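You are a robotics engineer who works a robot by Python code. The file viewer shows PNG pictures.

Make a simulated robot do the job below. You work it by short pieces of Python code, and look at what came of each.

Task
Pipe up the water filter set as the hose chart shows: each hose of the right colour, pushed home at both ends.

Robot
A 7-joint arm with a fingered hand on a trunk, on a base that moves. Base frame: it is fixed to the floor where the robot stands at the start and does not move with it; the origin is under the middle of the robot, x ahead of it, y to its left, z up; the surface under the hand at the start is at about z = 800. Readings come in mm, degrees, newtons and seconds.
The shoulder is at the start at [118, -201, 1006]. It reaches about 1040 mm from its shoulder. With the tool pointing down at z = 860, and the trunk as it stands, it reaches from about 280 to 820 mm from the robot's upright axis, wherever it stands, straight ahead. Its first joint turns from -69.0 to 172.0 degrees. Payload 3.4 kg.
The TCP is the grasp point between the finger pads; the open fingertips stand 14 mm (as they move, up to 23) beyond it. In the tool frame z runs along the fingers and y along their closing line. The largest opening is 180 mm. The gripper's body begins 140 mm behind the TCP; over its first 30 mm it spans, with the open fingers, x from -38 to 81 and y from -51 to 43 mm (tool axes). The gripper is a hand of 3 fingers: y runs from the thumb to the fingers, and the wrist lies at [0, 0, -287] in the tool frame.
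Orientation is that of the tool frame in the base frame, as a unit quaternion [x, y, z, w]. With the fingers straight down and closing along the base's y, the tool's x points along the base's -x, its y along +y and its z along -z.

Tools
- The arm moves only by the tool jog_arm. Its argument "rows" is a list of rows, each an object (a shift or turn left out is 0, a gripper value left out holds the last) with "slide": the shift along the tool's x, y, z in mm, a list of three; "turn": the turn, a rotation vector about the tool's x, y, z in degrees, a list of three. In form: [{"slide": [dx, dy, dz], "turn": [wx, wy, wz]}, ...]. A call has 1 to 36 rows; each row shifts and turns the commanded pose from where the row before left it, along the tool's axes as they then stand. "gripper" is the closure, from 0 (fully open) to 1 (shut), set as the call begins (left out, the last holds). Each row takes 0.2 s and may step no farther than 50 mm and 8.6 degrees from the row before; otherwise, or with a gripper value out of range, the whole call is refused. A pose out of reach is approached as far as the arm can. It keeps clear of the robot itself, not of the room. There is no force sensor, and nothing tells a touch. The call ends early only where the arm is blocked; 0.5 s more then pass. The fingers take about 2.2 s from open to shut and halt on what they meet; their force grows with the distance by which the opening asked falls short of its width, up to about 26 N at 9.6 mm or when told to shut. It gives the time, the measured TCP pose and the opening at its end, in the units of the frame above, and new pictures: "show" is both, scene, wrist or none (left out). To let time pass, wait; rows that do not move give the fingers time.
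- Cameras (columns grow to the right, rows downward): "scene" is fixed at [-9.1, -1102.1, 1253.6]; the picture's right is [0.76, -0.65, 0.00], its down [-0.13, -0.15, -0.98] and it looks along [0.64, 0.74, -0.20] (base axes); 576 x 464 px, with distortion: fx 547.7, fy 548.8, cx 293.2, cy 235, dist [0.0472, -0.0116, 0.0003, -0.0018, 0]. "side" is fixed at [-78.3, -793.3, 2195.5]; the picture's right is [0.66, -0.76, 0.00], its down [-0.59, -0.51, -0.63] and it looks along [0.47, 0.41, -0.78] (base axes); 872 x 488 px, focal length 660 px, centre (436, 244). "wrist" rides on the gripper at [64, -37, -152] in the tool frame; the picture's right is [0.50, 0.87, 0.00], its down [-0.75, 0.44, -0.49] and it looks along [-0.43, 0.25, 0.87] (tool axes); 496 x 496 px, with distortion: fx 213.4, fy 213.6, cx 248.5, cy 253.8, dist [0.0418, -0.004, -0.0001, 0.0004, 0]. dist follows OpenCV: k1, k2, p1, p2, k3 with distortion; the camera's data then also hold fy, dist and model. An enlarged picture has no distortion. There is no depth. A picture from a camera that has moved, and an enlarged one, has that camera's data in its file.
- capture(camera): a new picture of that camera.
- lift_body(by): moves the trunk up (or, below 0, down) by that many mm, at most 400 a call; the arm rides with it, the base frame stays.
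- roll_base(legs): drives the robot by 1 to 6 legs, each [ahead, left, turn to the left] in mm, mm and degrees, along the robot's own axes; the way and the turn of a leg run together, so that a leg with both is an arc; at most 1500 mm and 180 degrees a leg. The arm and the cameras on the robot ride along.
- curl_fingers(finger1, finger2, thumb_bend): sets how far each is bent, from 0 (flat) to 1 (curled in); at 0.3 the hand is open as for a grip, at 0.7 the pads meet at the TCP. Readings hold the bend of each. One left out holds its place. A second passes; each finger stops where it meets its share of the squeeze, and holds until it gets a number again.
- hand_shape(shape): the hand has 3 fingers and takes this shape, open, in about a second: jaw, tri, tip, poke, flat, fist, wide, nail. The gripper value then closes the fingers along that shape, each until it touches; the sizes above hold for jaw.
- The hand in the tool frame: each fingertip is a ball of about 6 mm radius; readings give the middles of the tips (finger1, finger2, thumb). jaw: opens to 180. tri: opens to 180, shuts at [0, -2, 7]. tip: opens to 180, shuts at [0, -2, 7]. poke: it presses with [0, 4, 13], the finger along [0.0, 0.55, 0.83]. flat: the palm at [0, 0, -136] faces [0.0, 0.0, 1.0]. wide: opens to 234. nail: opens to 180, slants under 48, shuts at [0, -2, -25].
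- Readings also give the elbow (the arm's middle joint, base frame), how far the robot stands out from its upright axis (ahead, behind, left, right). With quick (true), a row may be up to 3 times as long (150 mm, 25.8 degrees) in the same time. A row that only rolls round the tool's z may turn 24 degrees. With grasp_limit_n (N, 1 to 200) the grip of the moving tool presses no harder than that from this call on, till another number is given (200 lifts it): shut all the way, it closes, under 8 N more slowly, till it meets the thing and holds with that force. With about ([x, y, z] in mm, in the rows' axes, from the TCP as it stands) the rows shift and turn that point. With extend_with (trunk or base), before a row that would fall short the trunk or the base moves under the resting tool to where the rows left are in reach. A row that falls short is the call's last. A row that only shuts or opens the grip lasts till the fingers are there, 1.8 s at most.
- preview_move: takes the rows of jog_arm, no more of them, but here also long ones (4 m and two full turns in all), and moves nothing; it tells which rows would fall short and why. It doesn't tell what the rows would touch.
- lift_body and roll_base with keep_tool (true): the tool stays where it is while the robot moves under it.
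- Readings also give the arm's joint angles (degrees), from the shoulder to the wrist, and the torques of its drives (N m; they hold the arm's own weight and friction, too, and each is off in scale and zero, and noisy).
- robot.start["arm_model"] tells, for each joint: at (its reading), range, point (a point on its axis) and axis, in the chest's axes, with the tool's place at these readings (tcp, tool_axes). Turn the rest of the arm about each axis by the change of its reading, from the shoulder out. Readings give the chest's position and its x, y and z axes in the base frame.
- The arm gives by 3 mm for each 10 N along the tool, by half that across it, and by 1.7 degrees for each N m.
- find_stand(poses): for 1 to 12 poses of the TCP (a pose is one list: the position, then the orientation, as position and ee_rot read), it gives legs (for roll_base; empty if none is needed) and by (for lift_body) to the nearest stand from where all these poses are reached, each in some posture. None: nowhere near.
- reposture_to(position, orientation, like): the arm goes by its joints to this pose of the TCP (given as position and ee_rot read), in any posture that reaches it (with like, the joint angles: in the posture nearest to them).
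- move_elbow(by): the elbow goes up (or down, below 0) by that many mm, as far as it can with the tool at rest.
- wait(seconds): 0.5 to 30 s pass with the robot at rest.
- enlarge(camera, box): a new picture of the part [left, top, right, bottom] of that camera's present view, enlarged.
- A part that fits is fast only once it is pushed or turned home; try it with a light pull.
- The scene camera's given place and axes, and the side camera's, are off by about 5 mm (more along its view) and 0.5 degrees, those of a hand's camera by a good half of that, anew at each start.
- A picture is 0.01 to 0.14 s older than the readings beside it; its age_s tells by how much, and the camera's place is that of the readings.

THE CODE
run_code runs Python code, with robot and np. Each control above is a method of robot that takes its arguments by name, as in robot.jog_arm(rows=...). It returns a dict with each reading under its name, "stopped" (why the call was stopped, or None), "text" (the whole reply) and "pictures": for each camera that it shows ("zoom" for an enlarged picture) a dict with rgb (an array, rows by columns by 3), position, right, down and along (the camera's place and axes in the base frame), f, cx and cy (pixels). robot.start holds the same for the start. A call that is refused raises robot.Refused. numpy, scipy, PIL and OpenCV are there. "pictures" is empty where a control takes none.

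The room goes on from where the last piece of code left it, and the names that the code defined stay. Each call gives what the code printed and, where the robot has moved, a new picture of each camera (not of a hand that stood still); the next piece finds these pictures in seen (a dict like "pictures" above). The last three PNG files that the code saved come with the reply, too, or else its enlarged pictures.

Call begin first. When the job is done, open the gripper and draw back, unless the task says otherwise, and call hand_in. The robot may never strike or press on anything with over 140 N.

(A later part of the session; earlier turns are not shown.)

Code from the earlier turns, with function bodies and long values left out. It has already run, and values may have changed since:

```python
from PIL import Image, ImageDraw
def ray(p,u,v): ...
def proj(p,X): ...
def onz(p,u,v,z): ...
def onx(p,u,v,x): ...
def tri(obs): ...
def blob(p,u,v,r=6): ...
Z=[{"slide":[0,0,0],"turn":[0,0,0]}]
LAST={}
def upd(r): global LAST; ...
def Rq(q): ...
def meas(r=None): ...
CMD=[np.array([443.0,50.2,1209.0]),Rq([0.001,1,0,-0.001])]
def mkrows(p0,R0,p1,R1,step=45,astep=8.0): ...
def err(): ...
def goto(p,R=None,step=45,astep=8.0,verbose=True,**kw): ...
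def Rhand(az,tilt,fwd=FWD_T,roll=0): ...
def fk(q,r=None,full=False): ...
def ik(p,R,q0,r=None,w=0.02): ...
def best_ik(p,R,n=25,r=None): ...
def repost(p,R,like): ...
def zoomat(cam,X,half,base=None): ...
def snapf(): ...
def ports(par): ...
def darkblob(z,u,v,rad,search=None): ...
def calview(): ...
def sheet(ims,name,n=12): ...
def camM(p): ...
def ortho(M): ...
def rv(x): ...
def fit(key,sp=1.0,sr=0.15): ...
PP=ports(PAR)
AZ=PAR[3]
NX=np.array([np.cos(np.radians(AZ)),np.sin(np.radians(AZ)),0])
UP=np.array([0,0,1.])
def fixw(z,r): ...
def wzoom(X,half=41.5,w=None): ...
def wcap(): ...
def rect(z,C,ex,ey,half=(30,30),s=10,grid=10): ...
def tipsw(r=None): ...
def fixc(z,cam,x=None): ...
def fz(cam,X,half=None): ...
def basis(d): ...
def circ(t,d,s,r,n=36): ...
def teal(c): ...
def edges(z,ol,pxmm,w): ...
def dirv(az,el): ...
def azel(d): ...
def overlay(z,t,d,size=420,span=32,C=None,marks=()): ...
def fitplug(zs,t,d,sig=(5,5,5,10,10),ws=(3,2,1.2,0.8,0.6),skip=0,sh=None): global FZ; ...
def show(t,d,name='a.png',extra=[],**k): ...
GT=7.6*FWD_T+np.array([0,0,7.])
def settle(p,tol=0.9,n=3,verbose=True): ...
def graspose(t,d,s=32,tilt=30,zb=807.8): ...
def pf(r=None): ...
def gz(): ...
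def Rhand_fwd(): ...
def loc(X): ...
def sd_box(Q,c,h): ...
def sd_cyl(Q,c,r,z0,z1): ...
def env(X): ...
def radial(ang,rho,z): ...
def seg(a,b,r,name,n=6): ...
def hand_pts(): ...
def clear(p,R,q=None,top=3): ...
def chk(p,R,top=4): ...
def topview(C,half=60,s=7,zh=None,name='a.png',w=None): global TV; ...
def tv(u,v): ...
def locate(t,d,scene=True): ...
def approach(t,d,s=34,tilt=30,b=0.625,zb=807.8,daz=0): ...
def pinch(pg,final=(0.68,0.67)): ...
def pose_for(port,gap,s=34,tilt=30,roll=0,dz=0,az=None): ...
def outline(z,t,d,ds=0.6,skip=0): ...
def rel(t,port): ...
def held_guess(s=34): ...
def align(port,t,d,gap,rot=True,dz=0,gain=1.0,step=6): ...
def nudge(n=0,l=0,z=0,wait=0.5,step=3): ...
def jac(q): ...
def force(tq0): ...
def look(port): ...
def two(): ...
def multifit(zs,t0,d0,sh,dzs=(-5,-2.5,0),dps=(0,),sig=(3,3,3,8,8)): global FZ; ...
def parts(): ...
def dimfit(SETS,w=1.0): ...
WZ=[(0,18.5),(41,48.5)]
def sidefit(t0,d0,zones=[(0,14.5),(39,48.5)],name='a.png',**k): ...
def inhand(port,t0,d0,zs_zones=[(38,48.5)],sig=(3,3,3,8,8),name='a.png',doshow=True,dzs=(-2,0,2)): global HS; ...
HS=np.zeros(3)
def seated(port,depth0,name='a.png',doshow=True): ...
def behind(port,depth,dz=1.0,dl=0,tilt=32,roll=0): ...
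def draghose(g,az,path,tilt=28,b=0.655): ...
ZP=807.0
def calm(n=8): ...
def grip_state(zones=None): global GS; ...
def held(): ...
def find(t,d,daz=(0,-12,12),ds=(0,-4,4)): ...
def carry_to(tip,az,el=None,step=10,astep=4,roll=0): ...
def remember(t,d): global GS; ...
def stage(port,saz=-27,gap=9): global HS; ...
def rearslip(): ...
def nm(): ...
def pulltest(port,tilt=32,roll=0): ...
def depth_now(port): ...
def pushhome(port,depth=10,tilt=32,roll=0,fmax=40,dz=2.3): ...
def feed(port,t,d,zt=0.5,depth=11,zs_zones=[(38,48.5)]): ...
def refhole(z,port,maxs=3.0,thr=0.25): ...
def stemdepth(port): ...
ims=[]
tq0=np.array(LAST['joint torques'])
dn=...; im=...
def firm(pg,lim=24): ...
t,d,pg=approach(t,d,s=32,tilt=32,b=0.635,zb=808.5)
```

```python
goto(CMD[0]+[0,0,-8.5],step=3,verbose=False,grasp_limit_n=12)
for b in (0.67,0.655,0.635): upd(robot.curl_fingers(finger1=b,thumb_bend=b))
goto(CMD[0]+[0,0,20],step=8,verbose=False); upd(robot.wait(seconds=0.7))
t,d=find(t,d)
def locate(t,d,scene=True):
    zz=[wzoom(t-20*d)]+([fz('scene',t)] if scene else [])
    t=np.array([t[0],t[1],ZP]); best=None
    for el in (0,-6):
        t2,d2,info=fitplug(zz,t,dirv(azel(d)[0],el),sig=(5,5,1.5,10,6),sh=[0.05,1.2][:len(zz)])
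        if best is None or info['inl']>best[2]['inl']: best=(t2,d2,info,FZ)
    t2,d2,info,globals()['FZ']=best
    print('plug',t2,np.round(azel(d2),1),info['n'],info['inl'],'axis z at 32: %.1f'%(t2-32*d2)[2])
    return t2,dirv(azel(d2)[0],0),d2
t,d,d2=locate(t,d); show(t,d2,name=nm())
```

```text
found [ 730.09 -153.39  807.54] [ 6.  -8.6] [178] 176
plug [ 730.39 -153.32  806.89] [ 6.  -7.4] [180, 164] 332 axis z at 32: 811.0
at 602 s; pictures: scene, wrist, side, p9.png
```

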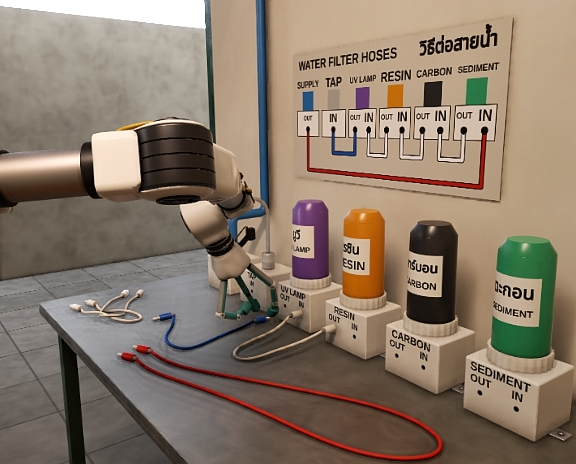

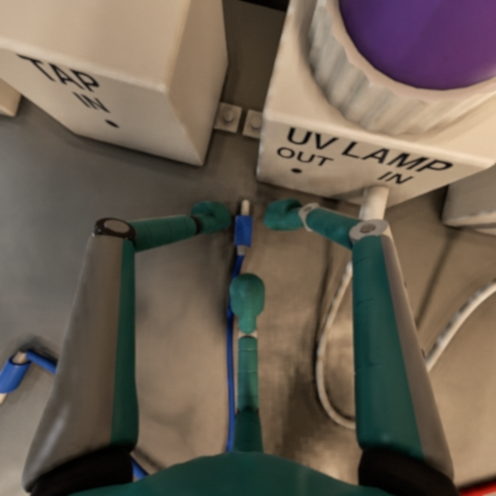

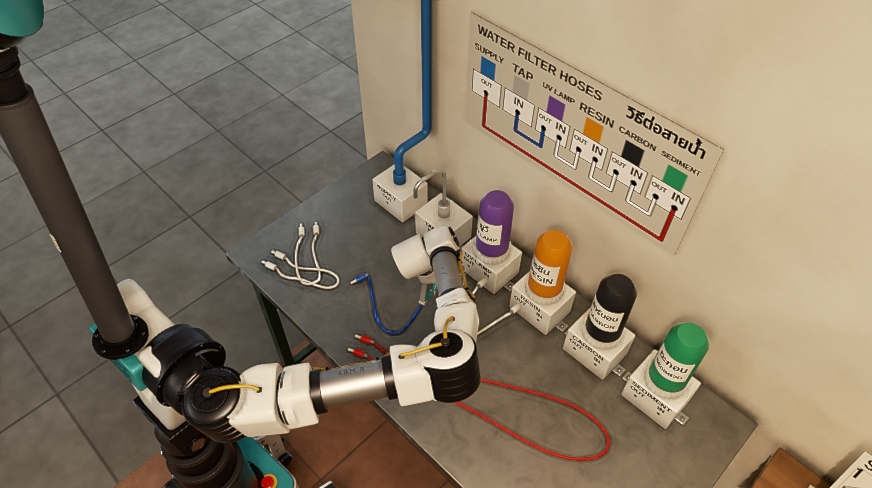

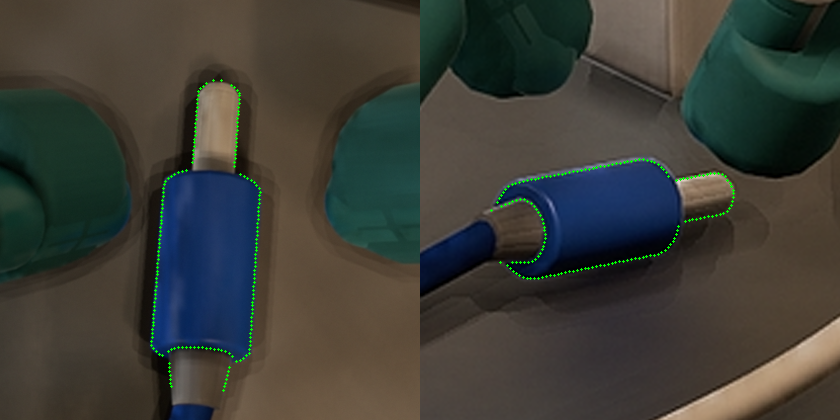

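```python
def firm(pg,press=4,lim=24):
    goto(CMD[0]+(pg-meas()[0])+[0,0,0.6 if press else 0],step=3,verbose=False,grasp_limit_n=12); upd(robot.wait(seconds=0.5)); off=meas()[0]-pg; print('off',off)
    if not press and np.linalg.norm(off)>1.0: settle(pg,n=2)
    for b in [(0.652,0.652),(0.661,0.661)]: upd(robot.curl_fingers(finger1=b[0],thumb_bend=b[1]))
    tq0=np.array(LAST['joint torques'])
    if press: goto(CMD[0]+[0,0,-press-max(-1,min(off[2],1.5))],step=2,verbose=False); upd(robot.wait(seconds=0.5)); print('pressed',force(tq0),pf(),tipsw()[[0,2],2])
    for b in [(0.672,0.672),(0.68,0.677),(0.688,0.679)]: upd(robot.curl_fingers(finger1=b[0],thumb_bend=b[1])); print(pf(),tipsw()[[0,2],2])
    if lim: upd(robot.jog_arm(rows=Z,grasp_limit_n=lim)); upd(robot.curl_fingers(finger1=0.695)); print(pf())
    goto(CMD[0]+[0,0,9+press],step=3,verbose=False); return calm(10)
def grip_state(zones=None):
    global GS
    t0,d0=held_guess(33); t0=t0-UP*2.5; z=wzoom(t0-d0*24); z['zones']=WZ; best=None
    g=t0-d0*33
    for dy,ds in [(0,0),(-8,-3),(8,0),(0,-4),(-16,-3),(16,0),(0,4),(8,4),(-8,1)]:
        dd=dirv(azel(d0)[0]+dy,0); t,d,info=fitplug([z],g+dd*(33+ds),dd,sig=(3,3,2.0,10,8),sh=[0.01],ws=(3,2,1,0.6))
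        if best is None or info['inl']>best[2]['inl']: best=(t,d,info)
        if info['inl']>98: break
    t,d,info=best; p,R=meas(); g=p+R@GT; l0=np.cross(UP,d0); GS=(R.T@(t-p),R.T@d)
    Image.fromarray(overlay(z,t,d,size=450)).save('g.png')
    return 'tip f,l,z %s yaw %.1f pitch %.1f inl %d'%(np.round([(t-g)@d0,(t-g)@l0,(t-g)[2]],1),azel(d)[0]-azel(d0)[0],azel(d)[1],info['inl'])
t,d,pg=approach(t,d,s=32,tilt=30,b=0.635,zb=810.0)
firm(pg,press=0)
```

```text
q [ 104.   42. -113.   94. -110.   52.   -4.] ikerr 0.0 [(('third', 'table'), 16), (('finger', 'table'), 34), (('finger', 'box2'), 36), (('finger', 'ring2'), 47)]
plug [ 729.04 -153.7   806.46] [ 6.1 -7.4] [189, 163] 332 axis z at 32: 810.6
settled [-0.4   0.76  0.54] cmd off [ 0.75 -1.53 -0.34]
plug [ 729.23 -152.95  806.86] [ 6.1 -8.5] [190, 113] 292 axis z at 32: 811.6
left to go [ 0.58 -0.03 -4.54]
off [ 0.52 -1.17 -0.96]
settled [-0.08  0.63  0.04] cmd off [ 0.71 -1.21 -0.14]
bend [0.66, 0.74, 0.68] f1(f,s,z) [ 6.2 11.9  9.4] th [  6.2 -11.7   8.4] [807.49 808.29]
bend [0.68, 0.74, 0.67] f1(f,s,z) [ 3.3 10.   6.8] th [  8.3 -13.2   7.8] [808.27 809.88]
bend [0.66, 0.74, 0.66] f1(f,s,z) [ 7.9 11.4  7.9] th [  6.4 -11.7   6.7] [809.34 809.57]
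bend [0.69, 0.74, 0.67] f1(f,s,z) [ 1.3 10.   5.7] th [  6.6 -12.6   8.4]
1 bend [0.7, 0.74, 0.67] f1(f,s,z) [0.7 8.5 5.8] th [  7.9 -13.1   8.6]
tip f,l,z [29.7 -6.8 -3.6] yaw -14.3 pitch -6.5 inl 116
at 621 s; pictures: scene, wrist, side, a.png, g.png
```

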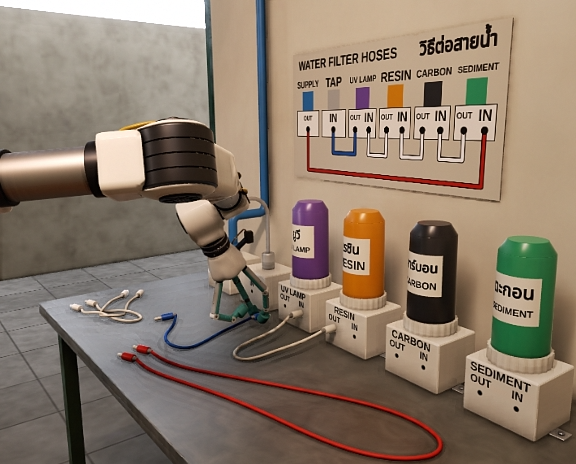

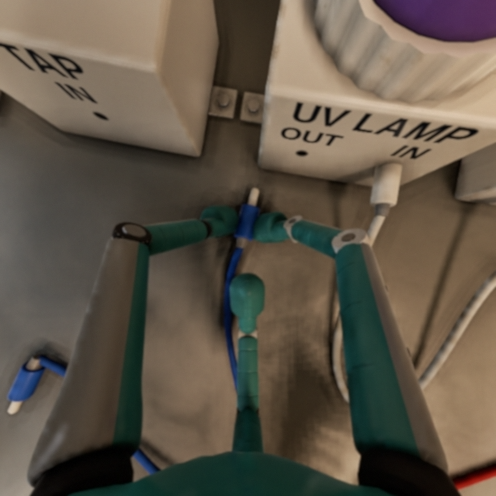

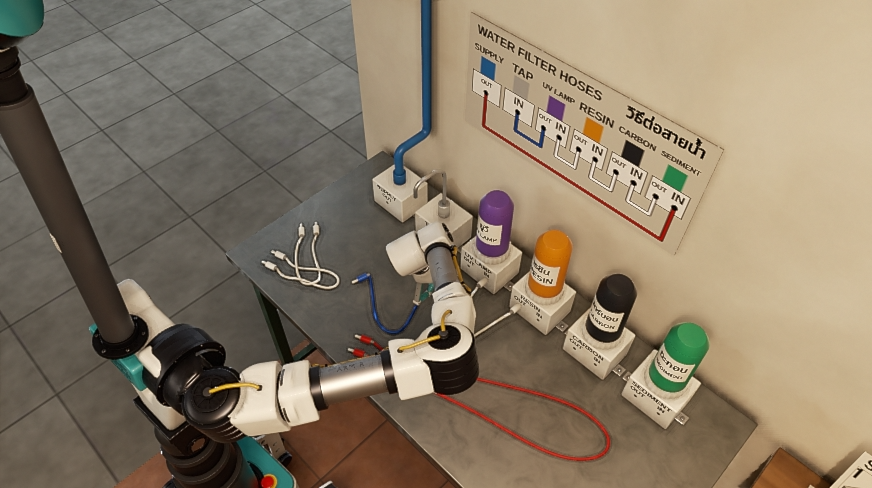

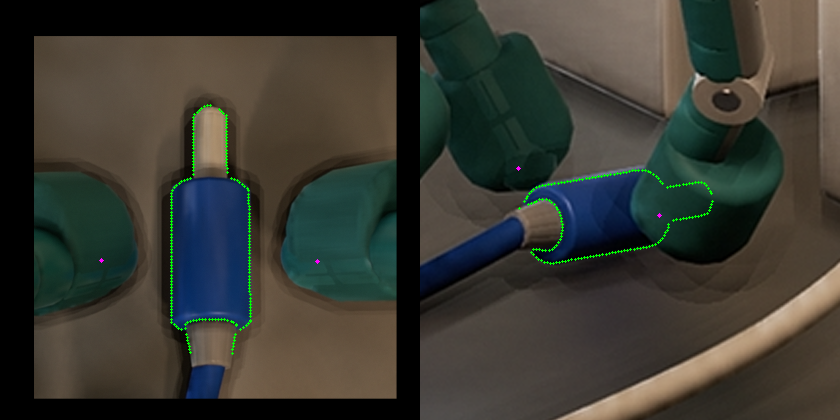

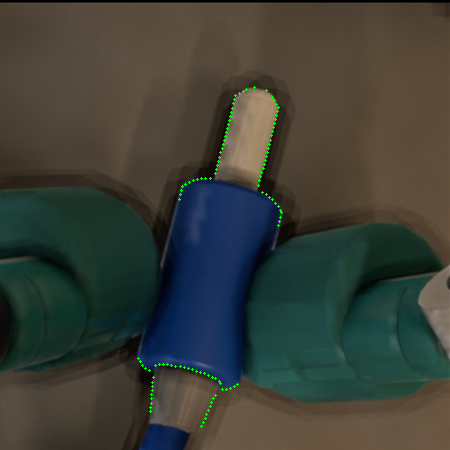

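```python
def stage(port,saz=-27,gap=9):
    global HS
    carry_to(PP[port]-NX*28,saz); print(pf()); print(grip_state())
    t,d=sidefit(*held(),dzs=(-2,0,2),name='b.png'); HS=np.zeros(3); ims=[overlay(z,t,d,size=450,span=32) for z in FZ]
    t0,d0=align(port,t,d,gap,step=8); print('predicted',rel(t0,port),np.round(azel(d0),1))
    t,d=inhand(port,t0,d0,doshow=False); print(pf()); chk(CMD[0]+NX*(gap+11),CMD[1]); print('tilt',np.degrees(np.arccos(-CMD[1][2,2])))
    import os
    for f_ in ('b.png','g.png'):
        if os.path.exists(f_): os.remove(f_)
    sheet(ims+[overlay(z,t,d,size=450,span=32,marks=[PP[port]]) for z in FZ],nm(),4); return t,d
t,d=stage('uvo',saz=-24)
```

```text
q [ 108.   40. -113.   96. -112.   63.   13.] ikerr 0.0 [(('finger', 'box2'), 48), (('third', 'table'), 48), (('finger', 'box1'), 50)]
bend [0.7, 0.74, 0.67] f1(f,s,z) [0.7 8.5 5.8] th [  7.9 -13.1   8.6]
tip f,l,z [30.2 -6.6 -2.6] yaw -13.7 pitch -1.8 inl 119
tip [ 723.44 -187.68  839.14] az,pitch [-23.3  -1.5] {'n': [120, 91], 'inl': 197, 'shift': array([-0.45,  0.13,  0.  ,  0.  ]), 'sd': array([0.39, 0.52, 0.25, 0.17, 0.2 ])} axis over balls -2.905110806023792
predicted [-10.14   2.02  -1.59] [-3.9  0.2]
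tip n,l,z [-9.54 -0.58 -0.  ] yaw,pitch [-3.5  1.2] n [112, 59] 169 sd [0.08 0.09 0.44 0.18 0.59] holeshift [ 1.24 -1.31  0.47]
bend [0.7, 0.74, 0.67] f1(f,s,z) [-0.2  9.5  6.2] th [  7.9 -13.1   8.6]
q [ 108.   46. -115.   90. -102.   49.  -18.] ikerr 0.0 [(('finger', 'box2'), 1), (('finger', 'ring2'), 6), (('finger', 'can2'), 12), (('camera', 'can2'), 34)]
tilt 31.486006817019884
at 628 s; pictures: scene, wrist, side, p10.png
```

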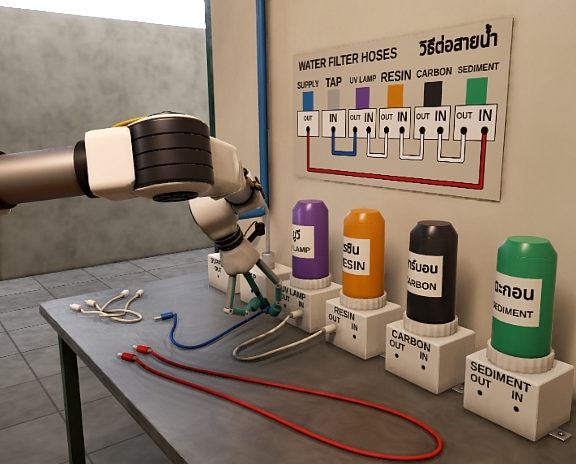

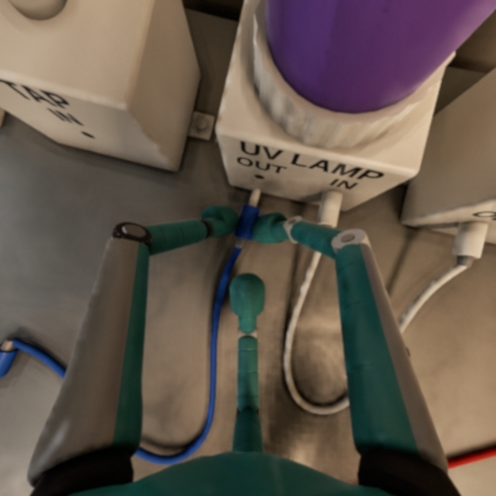

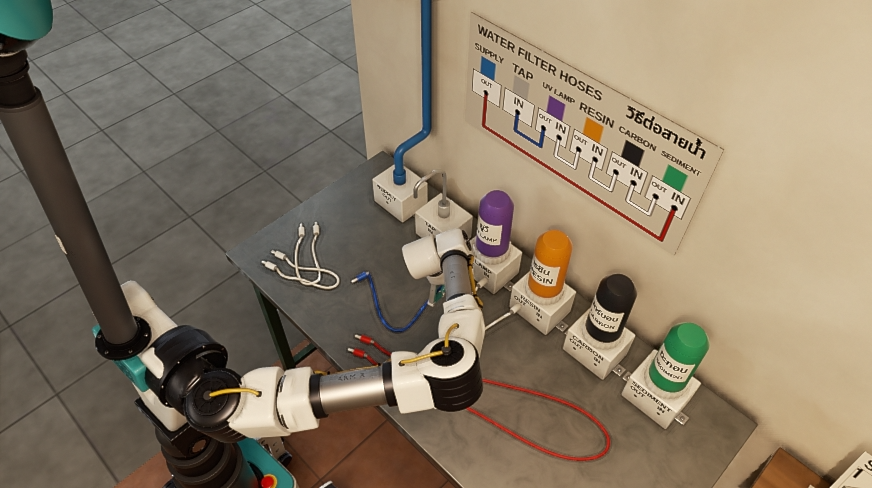

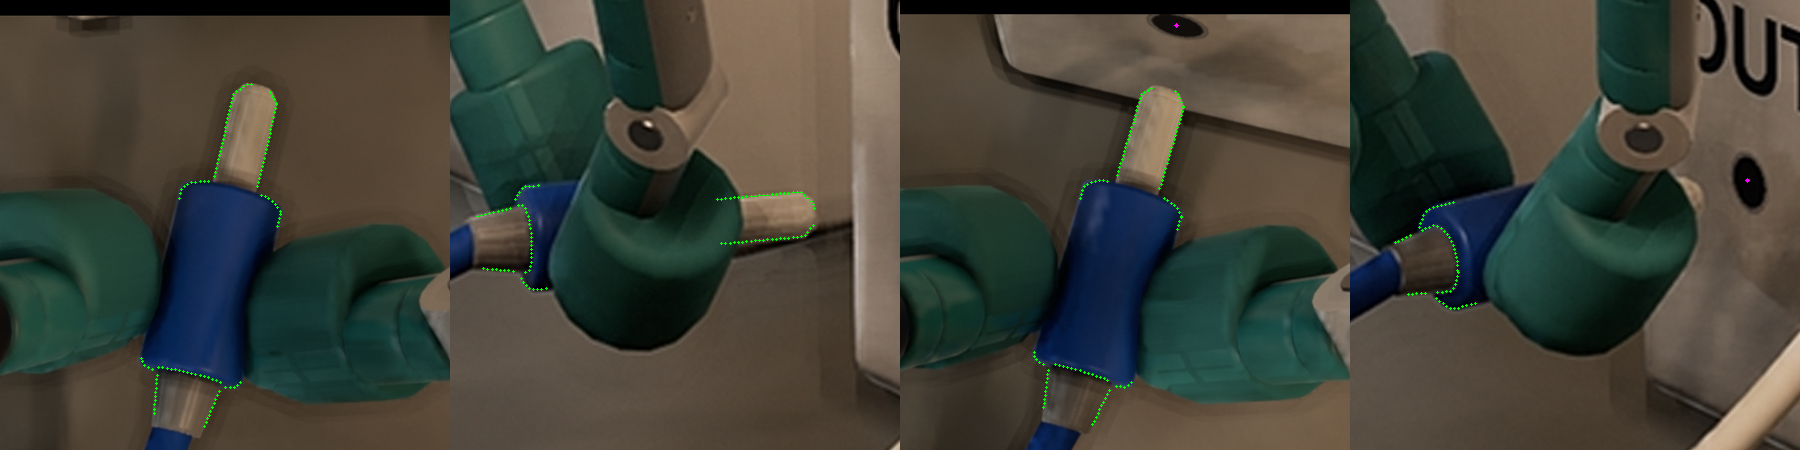

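```python
def feed(port,t,d,zt=0.5,depth=8.0,zs_zones=[(38,48.5)]):
    for k in range(6):
        gap=4 if k==0 else 2.5
        big=np.degrees(np.arccos(min(1,d@NX)))>2.5
        t0,d0=align(port,t,d,gap,rot=(k==0 and big),dz=zt,gain=1.0 if k==0 else 0.8)
        t,d=inhand(port,t0,d0,dzs=(0,),doshow=False,zs_zones=zs_zones); e=rel(t,port)
        if k>0 and abs(e[1])<0.55 and abs(e[2]-zt)<0.7 and np.any(HS!=0): break
    else: print('not aligned'); show(t,d,name=nm()); return None
    remember(t,d); tq0=np.array(LAST['joint torques']); ims=[]; n=e[0]; first=True; dn=n; hs=HS@NX
    while n<13:
        st=2.5 if n<2.5 else 2.0; nudge(n=st,l=-0.5*e[1] if first else 0,z=0.5*(zt-e[2]) if first else 0); n+=st; first=False
        sl,inl,im=rearslip(); dn=rel(held()[0],port)[0]+sl[0]+0.7
        ims.append(wzoom(PP[port]-NX*18)['rgb']); print('n %.1f depth %.1f'%(n,dn),'slip',sl,inl,force(tq0),pf())
        if dn>depth: break
        if sl[0]<(-1.0 if n<4.5 else -2.2) or inl<20: print('slipping'); break
    sheet(ims[-3:],nm(),3); return dn
n=feed('uvo',t,d)
```

```text
tip n,l,z [-3.52  0.26  0.75] yaw,pitch [-0.6  1.5] n [109, 59] 162 sd [0.1  0.09 0.52 0.17 0.7 ] holeshift [ 0.96 -0.48  0.31]
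tip n,l,z [-2.92 -0.39  1.13] yaw,pitch [-0.7  1.4] n [112, 59] 169 sd [0.09 0.09 0.48 0.17 0.65] holeshift [1.02 0.69 0.36]
n -0.4 depth 0.1 slip [-0.03 -0.1  -0.16] 55 [-0.6  0.6 -0.4] bend [0.7, 0.74, 0.67] f1(f,s,z) [-0.2  9.5  6.2] th [  7.9 -13.1   8.6]
n 2.1 depth 1.8 slip [-0.03 -0.12 -0.16] 56 [-0.3 -0.2  0.6] bend [0.7, 0.74, 0.67] f1(f,s,z) [-0.2  9.5  6.2] th [  7.9 -13.1   8.6]
n 4.6 depth 4.3 slip [-0.36  1.05  1.73] 53 [ 0.9 -0.6  0.6] bend [0.7, 0.74, 0.67] f1(f,s,z) [-0.2  9.5  6.2] th [  7.9 -13.1   8.6]
n 6.6 depth 4.0 slip [-0.73 -0.49 -0.06] 23 [ 0.6 -0.1  1.4] bend [0.67, 0.74, 0.67] f1(f,s,z) [ 3.4 12.9  6.2] th [  6.6 -11.    7.2]
n 8.6 depth 8.6 slip [-0.15 -0.44 -0.38] 10 [ 2.2 -0.   1. ] bend [0.67, 0.74, 0.67] f1(f,s,z) [ 3.6 12.6  5.7] th [  6.6 -11.    7.2]
at 636 s; pictures: scene, wrist, side, p11.png
```

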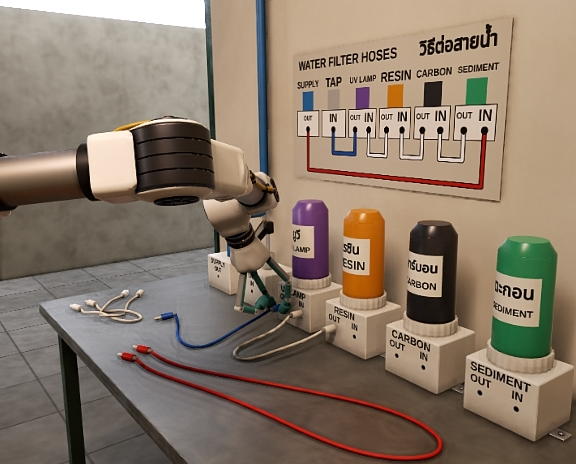

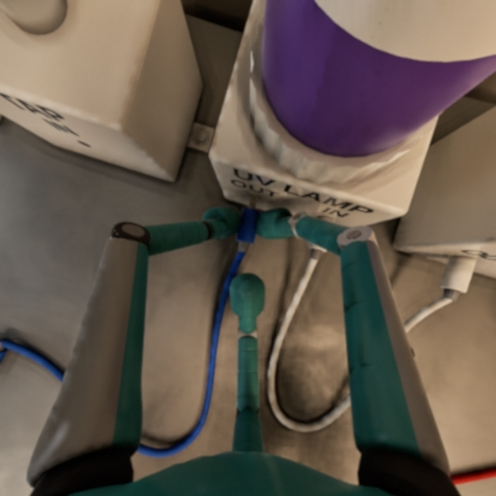

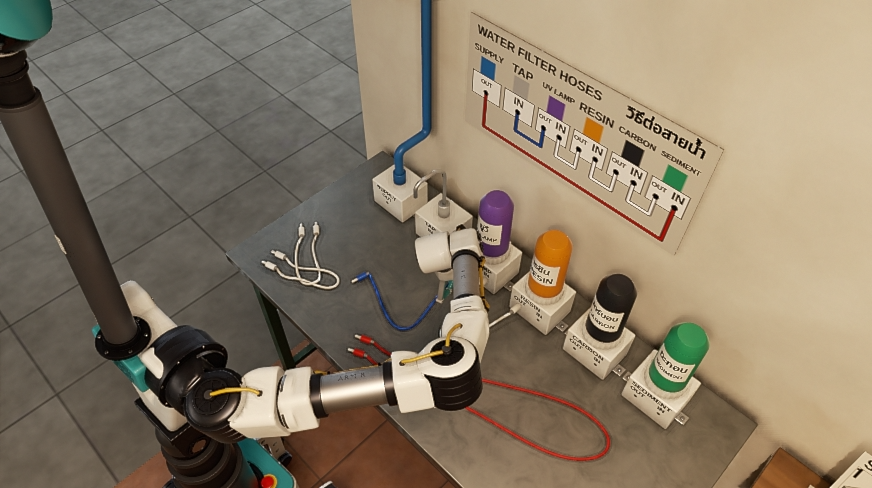

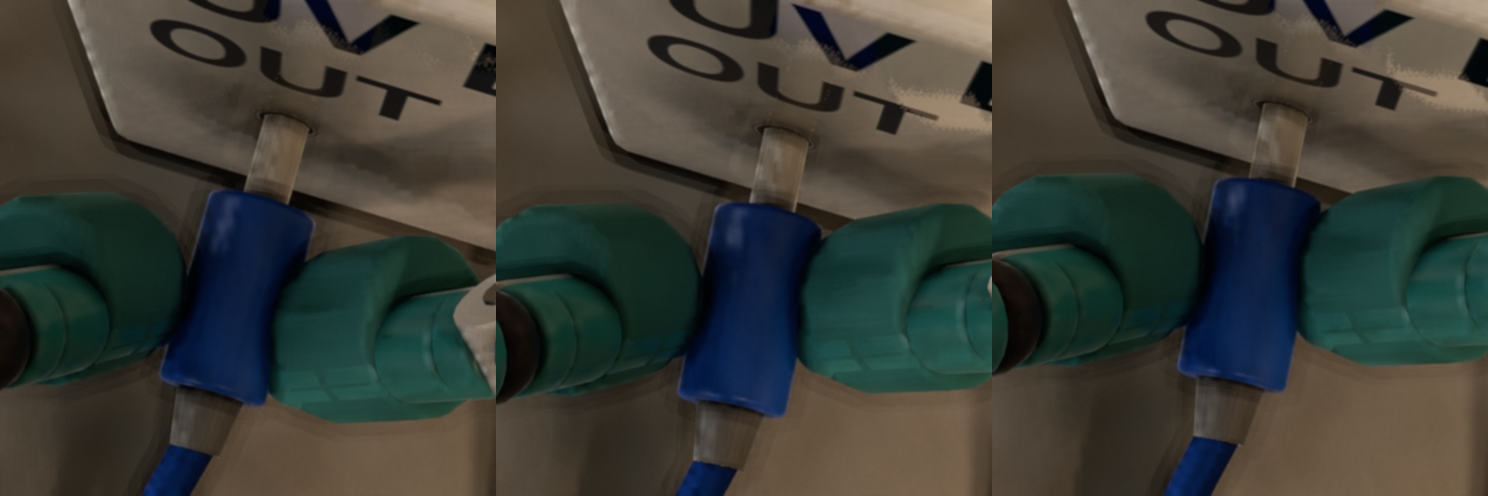

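```python
def inhole(port,deps=(3,5.5,8),yaws=(0,7,-7),pit=(0,),doshow=True):
    global FZ
    zw=wzoom(PP[port]-NX*22); zs=fz('scene',PP[port]-NX*22); best=None
    for dep in deps:
        zw['zones']=[(dep+2,20),(39,48.5)]; zs['zones']=[(37,48.5)]
        for y in yaws:
            for pe in pit:
                dd=dirv(AZ+y,pe); t,d,info=fitplug([zw,zs],PP[port]+dd*dep,dd,sig=(2,1,0.8,5,4),sh=[0.8,0.05],ws=(2,1.2,0.6))
                if best is None or info['inl']>best[2]['inl']: best=(t,d,info,FZ)
    t,d,info,FZ=best; p,R=meas()
    print('tip n,l,z',rel(t,port),'yaw,pitch',np.round([azel(d)[0]-AZ,azel(d)[1]],1),info['n'],info['inl'],'pads',rel(tipsw()[[0,2]].mean(0),port))
    if doshow: show(t,d,size=600,span=30,name=nm(),marks=list(tipsw()[[0,2]])+[PP[port]])
    return t,d
t,d=inhole('uvo')
```

```text
tip n,l,z [4.96 0.18 0.15] yaw,pitch [ 5.2 -0.6] [102, 62] 149 pads [-24.76  -3.38   3.06]
at 636 s; pictures: p12.png
```

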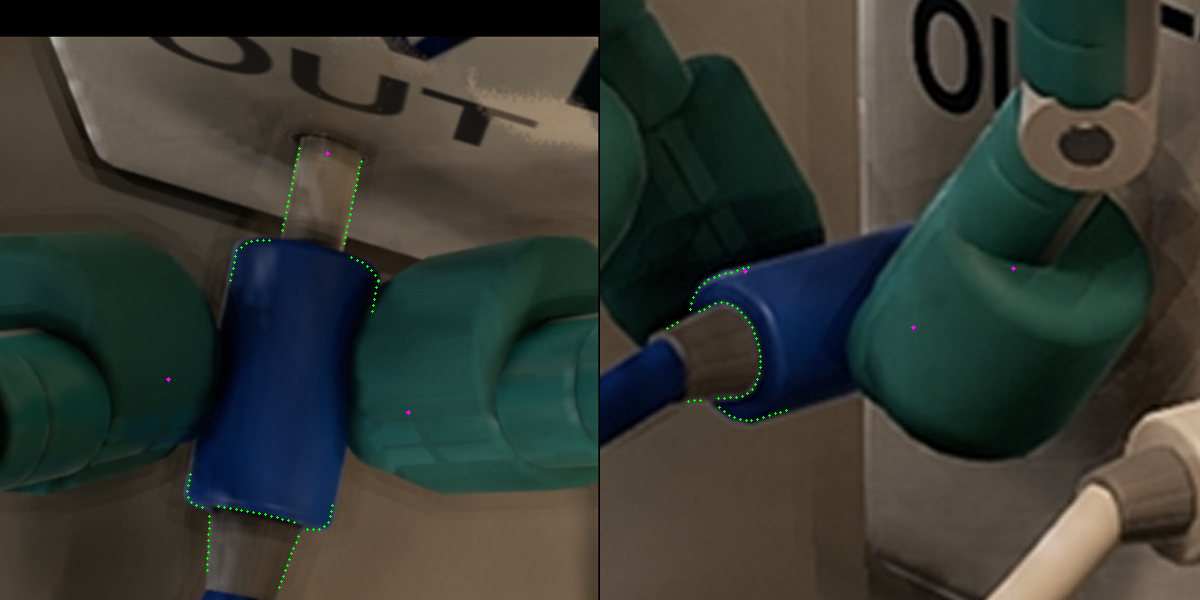

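```python
nudge(l=2.6,z=-0.3); t,d=inhole('uvo',deps=(5,),yaws=(0,3),doshow=False); tq0=np.array(LAST['joint torques'])
for k in range(2):
    nudge(n=1.8); print(force(tq0),pf()); t,d=inhole('uvo',deps=(rel(t,'uvo')[0],rel(t,'uvo')[0]+2),yaws=(0,4,-4),doshow=(k==1))
```

```text
tip n,l,z [ 4.37  0.31 -0.09] yaw,pitch [-2.3  2.7] [51, 61] 107 pads [-25.49   1.63  -0.26]
[3.  0.3 0.6] bend [0.68, 0.74, 0.67] f1(f,s,z) [ 4.4 11.9  5.8] th [  6.2 -11.5   7.1]
tip n,l,z [ 4.69 -0.11 -0.15] yaw,pitch [0. 2.] [75, 62] 131 pads [-23.35   0.23   2.07]
[-1.3  0.9  0.7] bend [0.69, 0.74, 0.65] f1(f,s,z) [0.  9.6 5.4] th [  6.9 -12.9   6.5]
tip n,l,z [ 4.59 -0.38 -0.09] yaw,pitch [-4.   2.2] [75, 25] 86 pads [-22.3    0.51   0.28]
at 641 s; pictures: scene, wrist, side, p13.png
```

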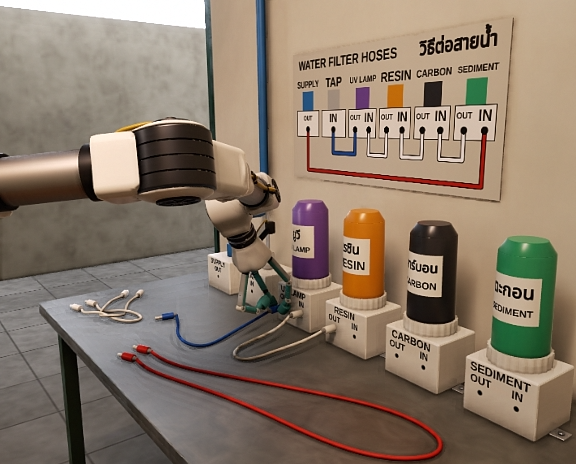

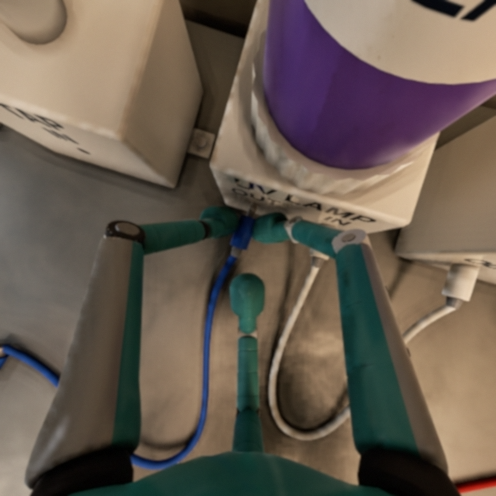

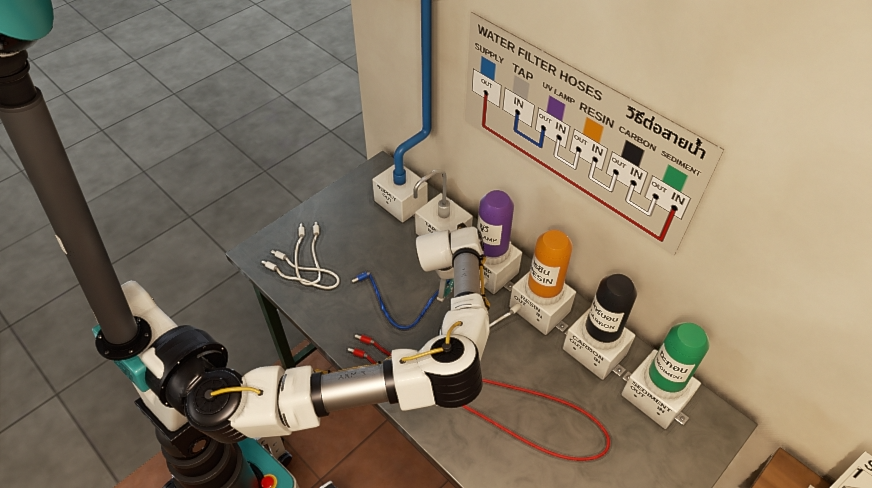

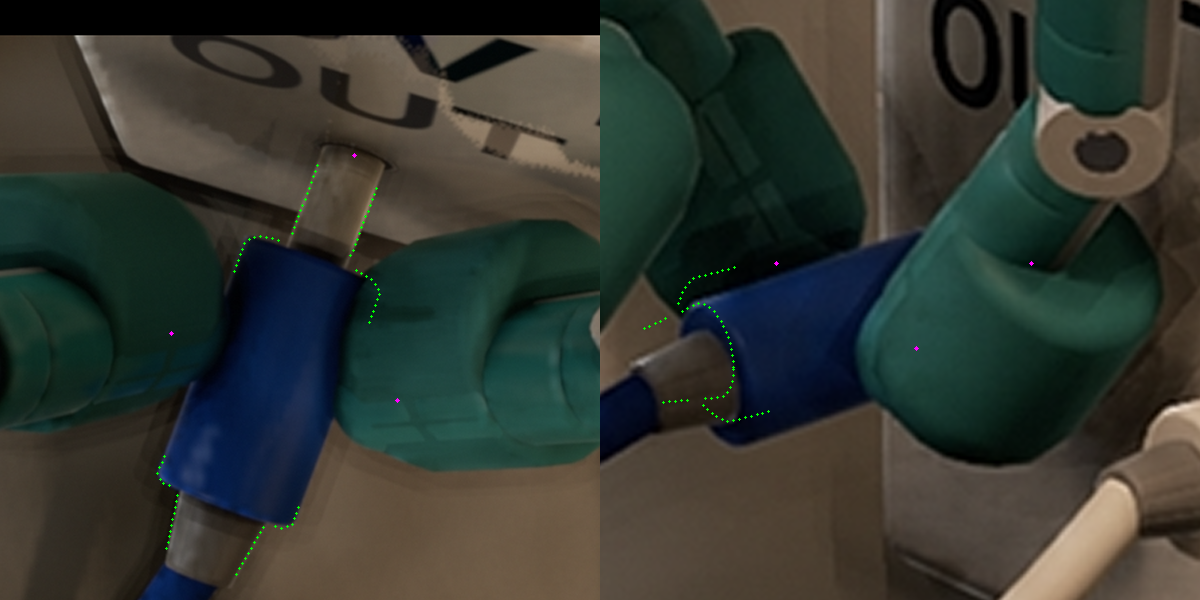

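```python
upd(robot.curl_fingers(finger1=0.665,thumb_bend=0.66)); upd(robot.curl_fingers(finger1=0.64,thumb_bend=0.64)); upd(robot.wait(seconds=1.0)); print(pf())
t,d=inhole('uvo',deps=(3,5),yaws=(0,-6,6),pit=(5,11))
```

```text
bend [0.64, 0.74, 0.64] f1(f,s,z) [ 9.7 17.8  7.4] th [ 10.2 -17.2   7.4]
tip n,l,z [ 4.81  0.1  -0.22] yaw,pitch [-2.4  5. ] [106, 61] 137 pads [-15.76   3.3    3.53]
at 646 s; pictures: scene, wrist, side, p14.png
```

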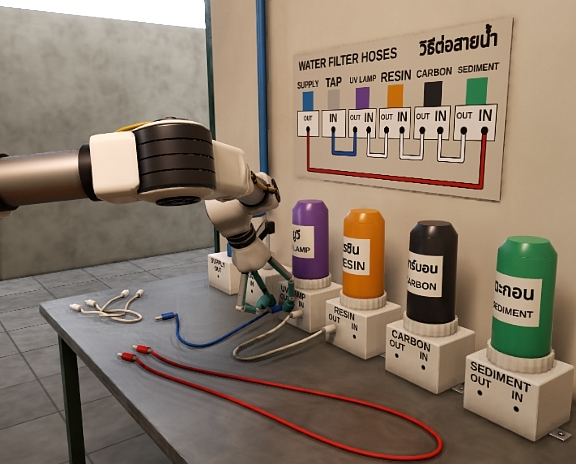

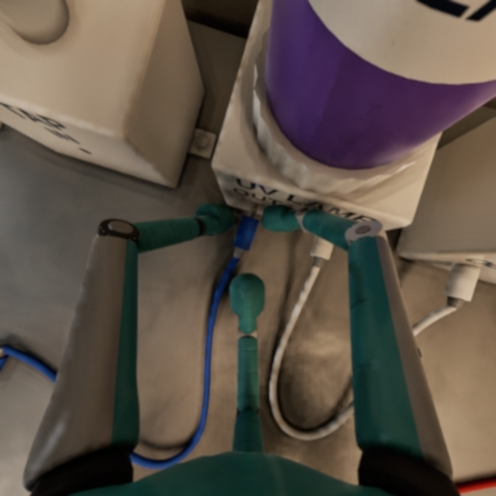

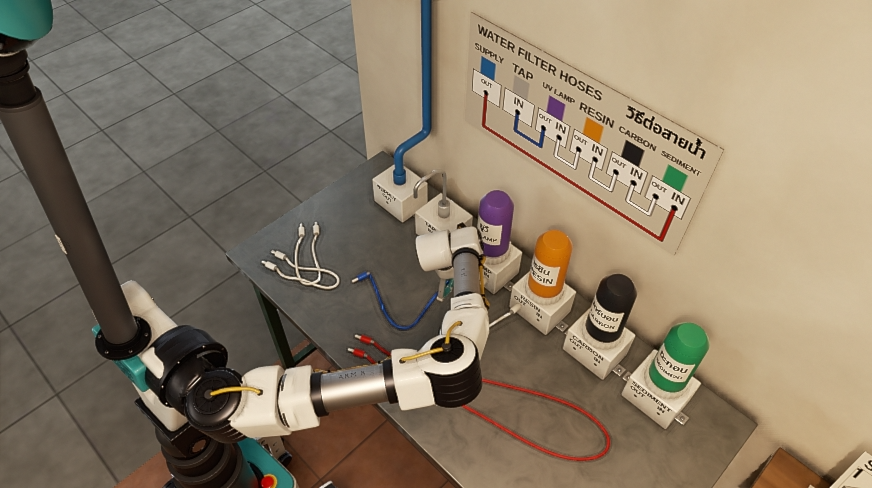

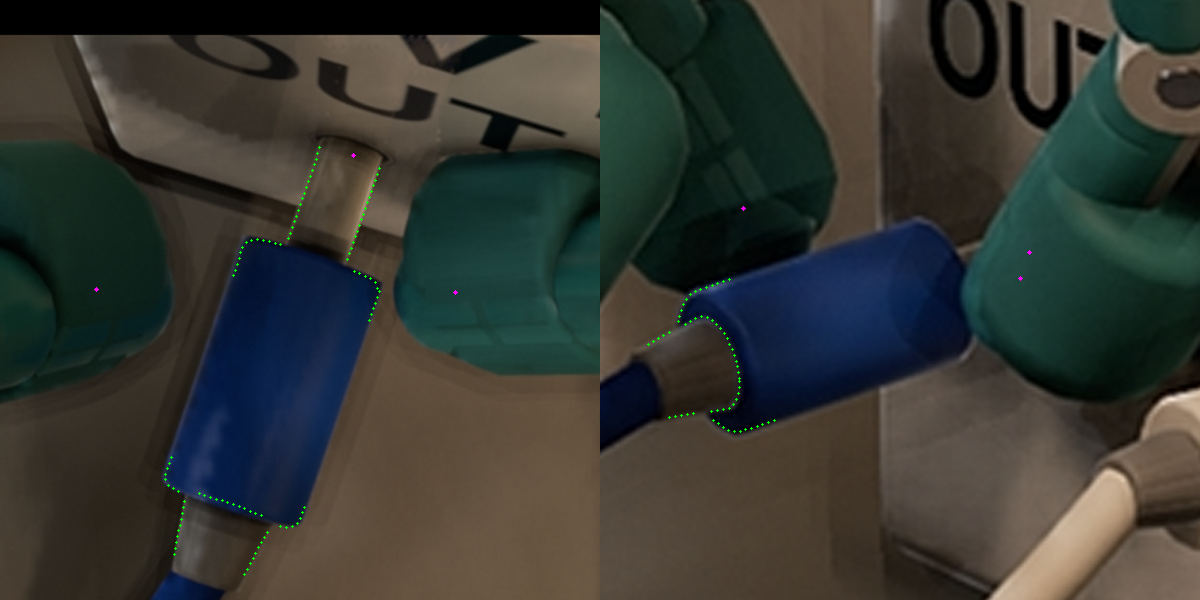

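```python
def pushhome(port,t,d,tilt=32,roll=0,fmax=40,dz=2.6,upv=None):
    upd(robot.curl_fingers(finger1=0.63,thumb_bend=0.63))
    R=Rhand(AZ,tilt,roll=roll); upv=rv(NX*roll)@UP; lat=np.cross(upv,NX)
    def tgt(t,d): return t-d*48.5+upv*dz+lat*0.4-R@GT
    nudge(n=-6,wait=0,step=4); goto(tgt(t,d),R,step=5,astep=3,verbose=False); settle(tgt(t,d),n=2,verbose=False)
    dep=rel(t,port)[0]; t,d=inhole(port,deps=(dep,),yaws=(azel(d)[0]-AZ,),pit=(azel(d)[1],),doshow=False); dep=rel(t,port)[0]
    if dep<3 or dep>13: show(t,d,name=nm()); print('unexpected depth'); return
    if np.linalg.norm(tgt(t,d)-meas()[0])>1.2: goto(CMD[0]+tgt(t,d)-meas()[0],verbose=False); upd(robot.wait(seconds=0.5))
    for b in [(0.665,0.665),(0.68,0.68)]: upd(robot.curl_fingers(finger1=b[0],thumb_bend=b[1]))
    e=tgt(PP[port]+NX*dep,NX)-meas()[0]; e=e-NX*(e@NX); goto(CMD[0]+e*0.9+NX*0.7,step=1.5,verbose=False,grasp_limit_n=200)
    for b in [(0.695,0.692),(0.712,0.70)]: upd(robot.curl_fingers(finger1=b[0],thumb_bend=b[1]))
    upd(robot.wait(seconds=1.0)); print(pf())
    tq0=np.array(LAST['joint torques']); ims=look(port)[:1]; home=0
    for k in range(16):
        p,Rm=meas(); e=PP[port]+upv*(dz-0.4)+lat*0.6-(p+Rm@GT); e=e-NX*(e@NX); cor=np.clip(0.4*e,-0.6,0.6)
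        goto(CMD[0]+cor+NX*(3.5 if k<2 else 2.5),step=3,verbose=False); upd(robot.wait(seconds=0.5))
        F=force(tq0); p,Rm=meas(); g=rel(p+Rm@GT,port); dn,im=depth_now(port); ims.append(im)
        T=np.array(LAST['fingertips']); sep=np.linalg.norm(T[0]-T[2]); print('pad',g,'F',F,'sep %.1f depth %.1f'%(sep,dn))
        if dn>14.3 and g[0]>-31.5: home+=1
        if F[0]>fmax or sep>21 or home>=2 or g[0]>-25.5: break
    back=rel(CMD[0]-meas()[0]+PP[port],port)[0]; nudge(n=-back,step=5)
    upd(robot.curl_fingers(finger1=0.635,thumb_bend=0.635)); upd(robot.jog_arm(rows=Z,grasp_limit_n=12)); upd(robot.wait(seconds=0.5))
    t,d=seated(port,15.7,doshow=False)
    sheet([ims[0]]+ims[-3:]+[overlay(z,t,d,size=496,span=32,marks=[PP[port]]) for z in FZ],nm(),3); return rel(t,port)[0]
print(pushhome('uvo',t,d))
```

```text
tip n,l,z [ 4.35 -0.34  0.12] yaw,pitch [-1.9  5.2] [98, 54] 140 pads [-38.6    2.14  -1.44]
bend [0.71, 0.74, 0.7] f1(f,s,z) [-0.   4.3  6. ] th [ 4.  -6.3  8.3]
pad [-41.99  -0.59   2.33] F [ 3.4 -0.5  0.8] sep 8.3 depth 11.3
pad [-40.02   2.91   1.49] F [ 8.4 -2.9  0.7] sep 8.3 depth 11.7
pad [-39.13   3.09   3.7 ] F [12.  -4.1 -0.6] sep 7.6 depth 11.9
pad [-38.31   2.63   1.25] F [14.5 -1.9  1.3] sep 9.5 depth 11.7
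pad [-37.13   1.6    1.07] F [18.7 -2.6  1.6] sep 10.7 depth 11.6
pad [-37.53   2.92   3.83] F [27.  -3.1 -2.1] sep 7.1 depth 14.5
pad [-36.87   3.58   2.51] F [30.  -4.5 -1.1] sep 9.5 depth 14.0
pad [-36.87   3.52   2.2 ] F [34.9 -4.6 -3.3] sep 9.5 depth 14.1
pad [-36.5    3.92   1.97] F [38.6 -5.3 -3.2] sep 9.2 depth 14.2
pad [-36.22   4.05   1.83] F [42.9 -6.8 -2.2] sep 9.6 depth 14.1
tip n,l,z [11.22 -0.27 -0.28] yaw,pitch [-1.7  2. ] [82, 58] 106 wrist shift [-0.15 -0.77]
11.218938668433685
at 677 s; pictures: scene, wrist, side, p15.png
```

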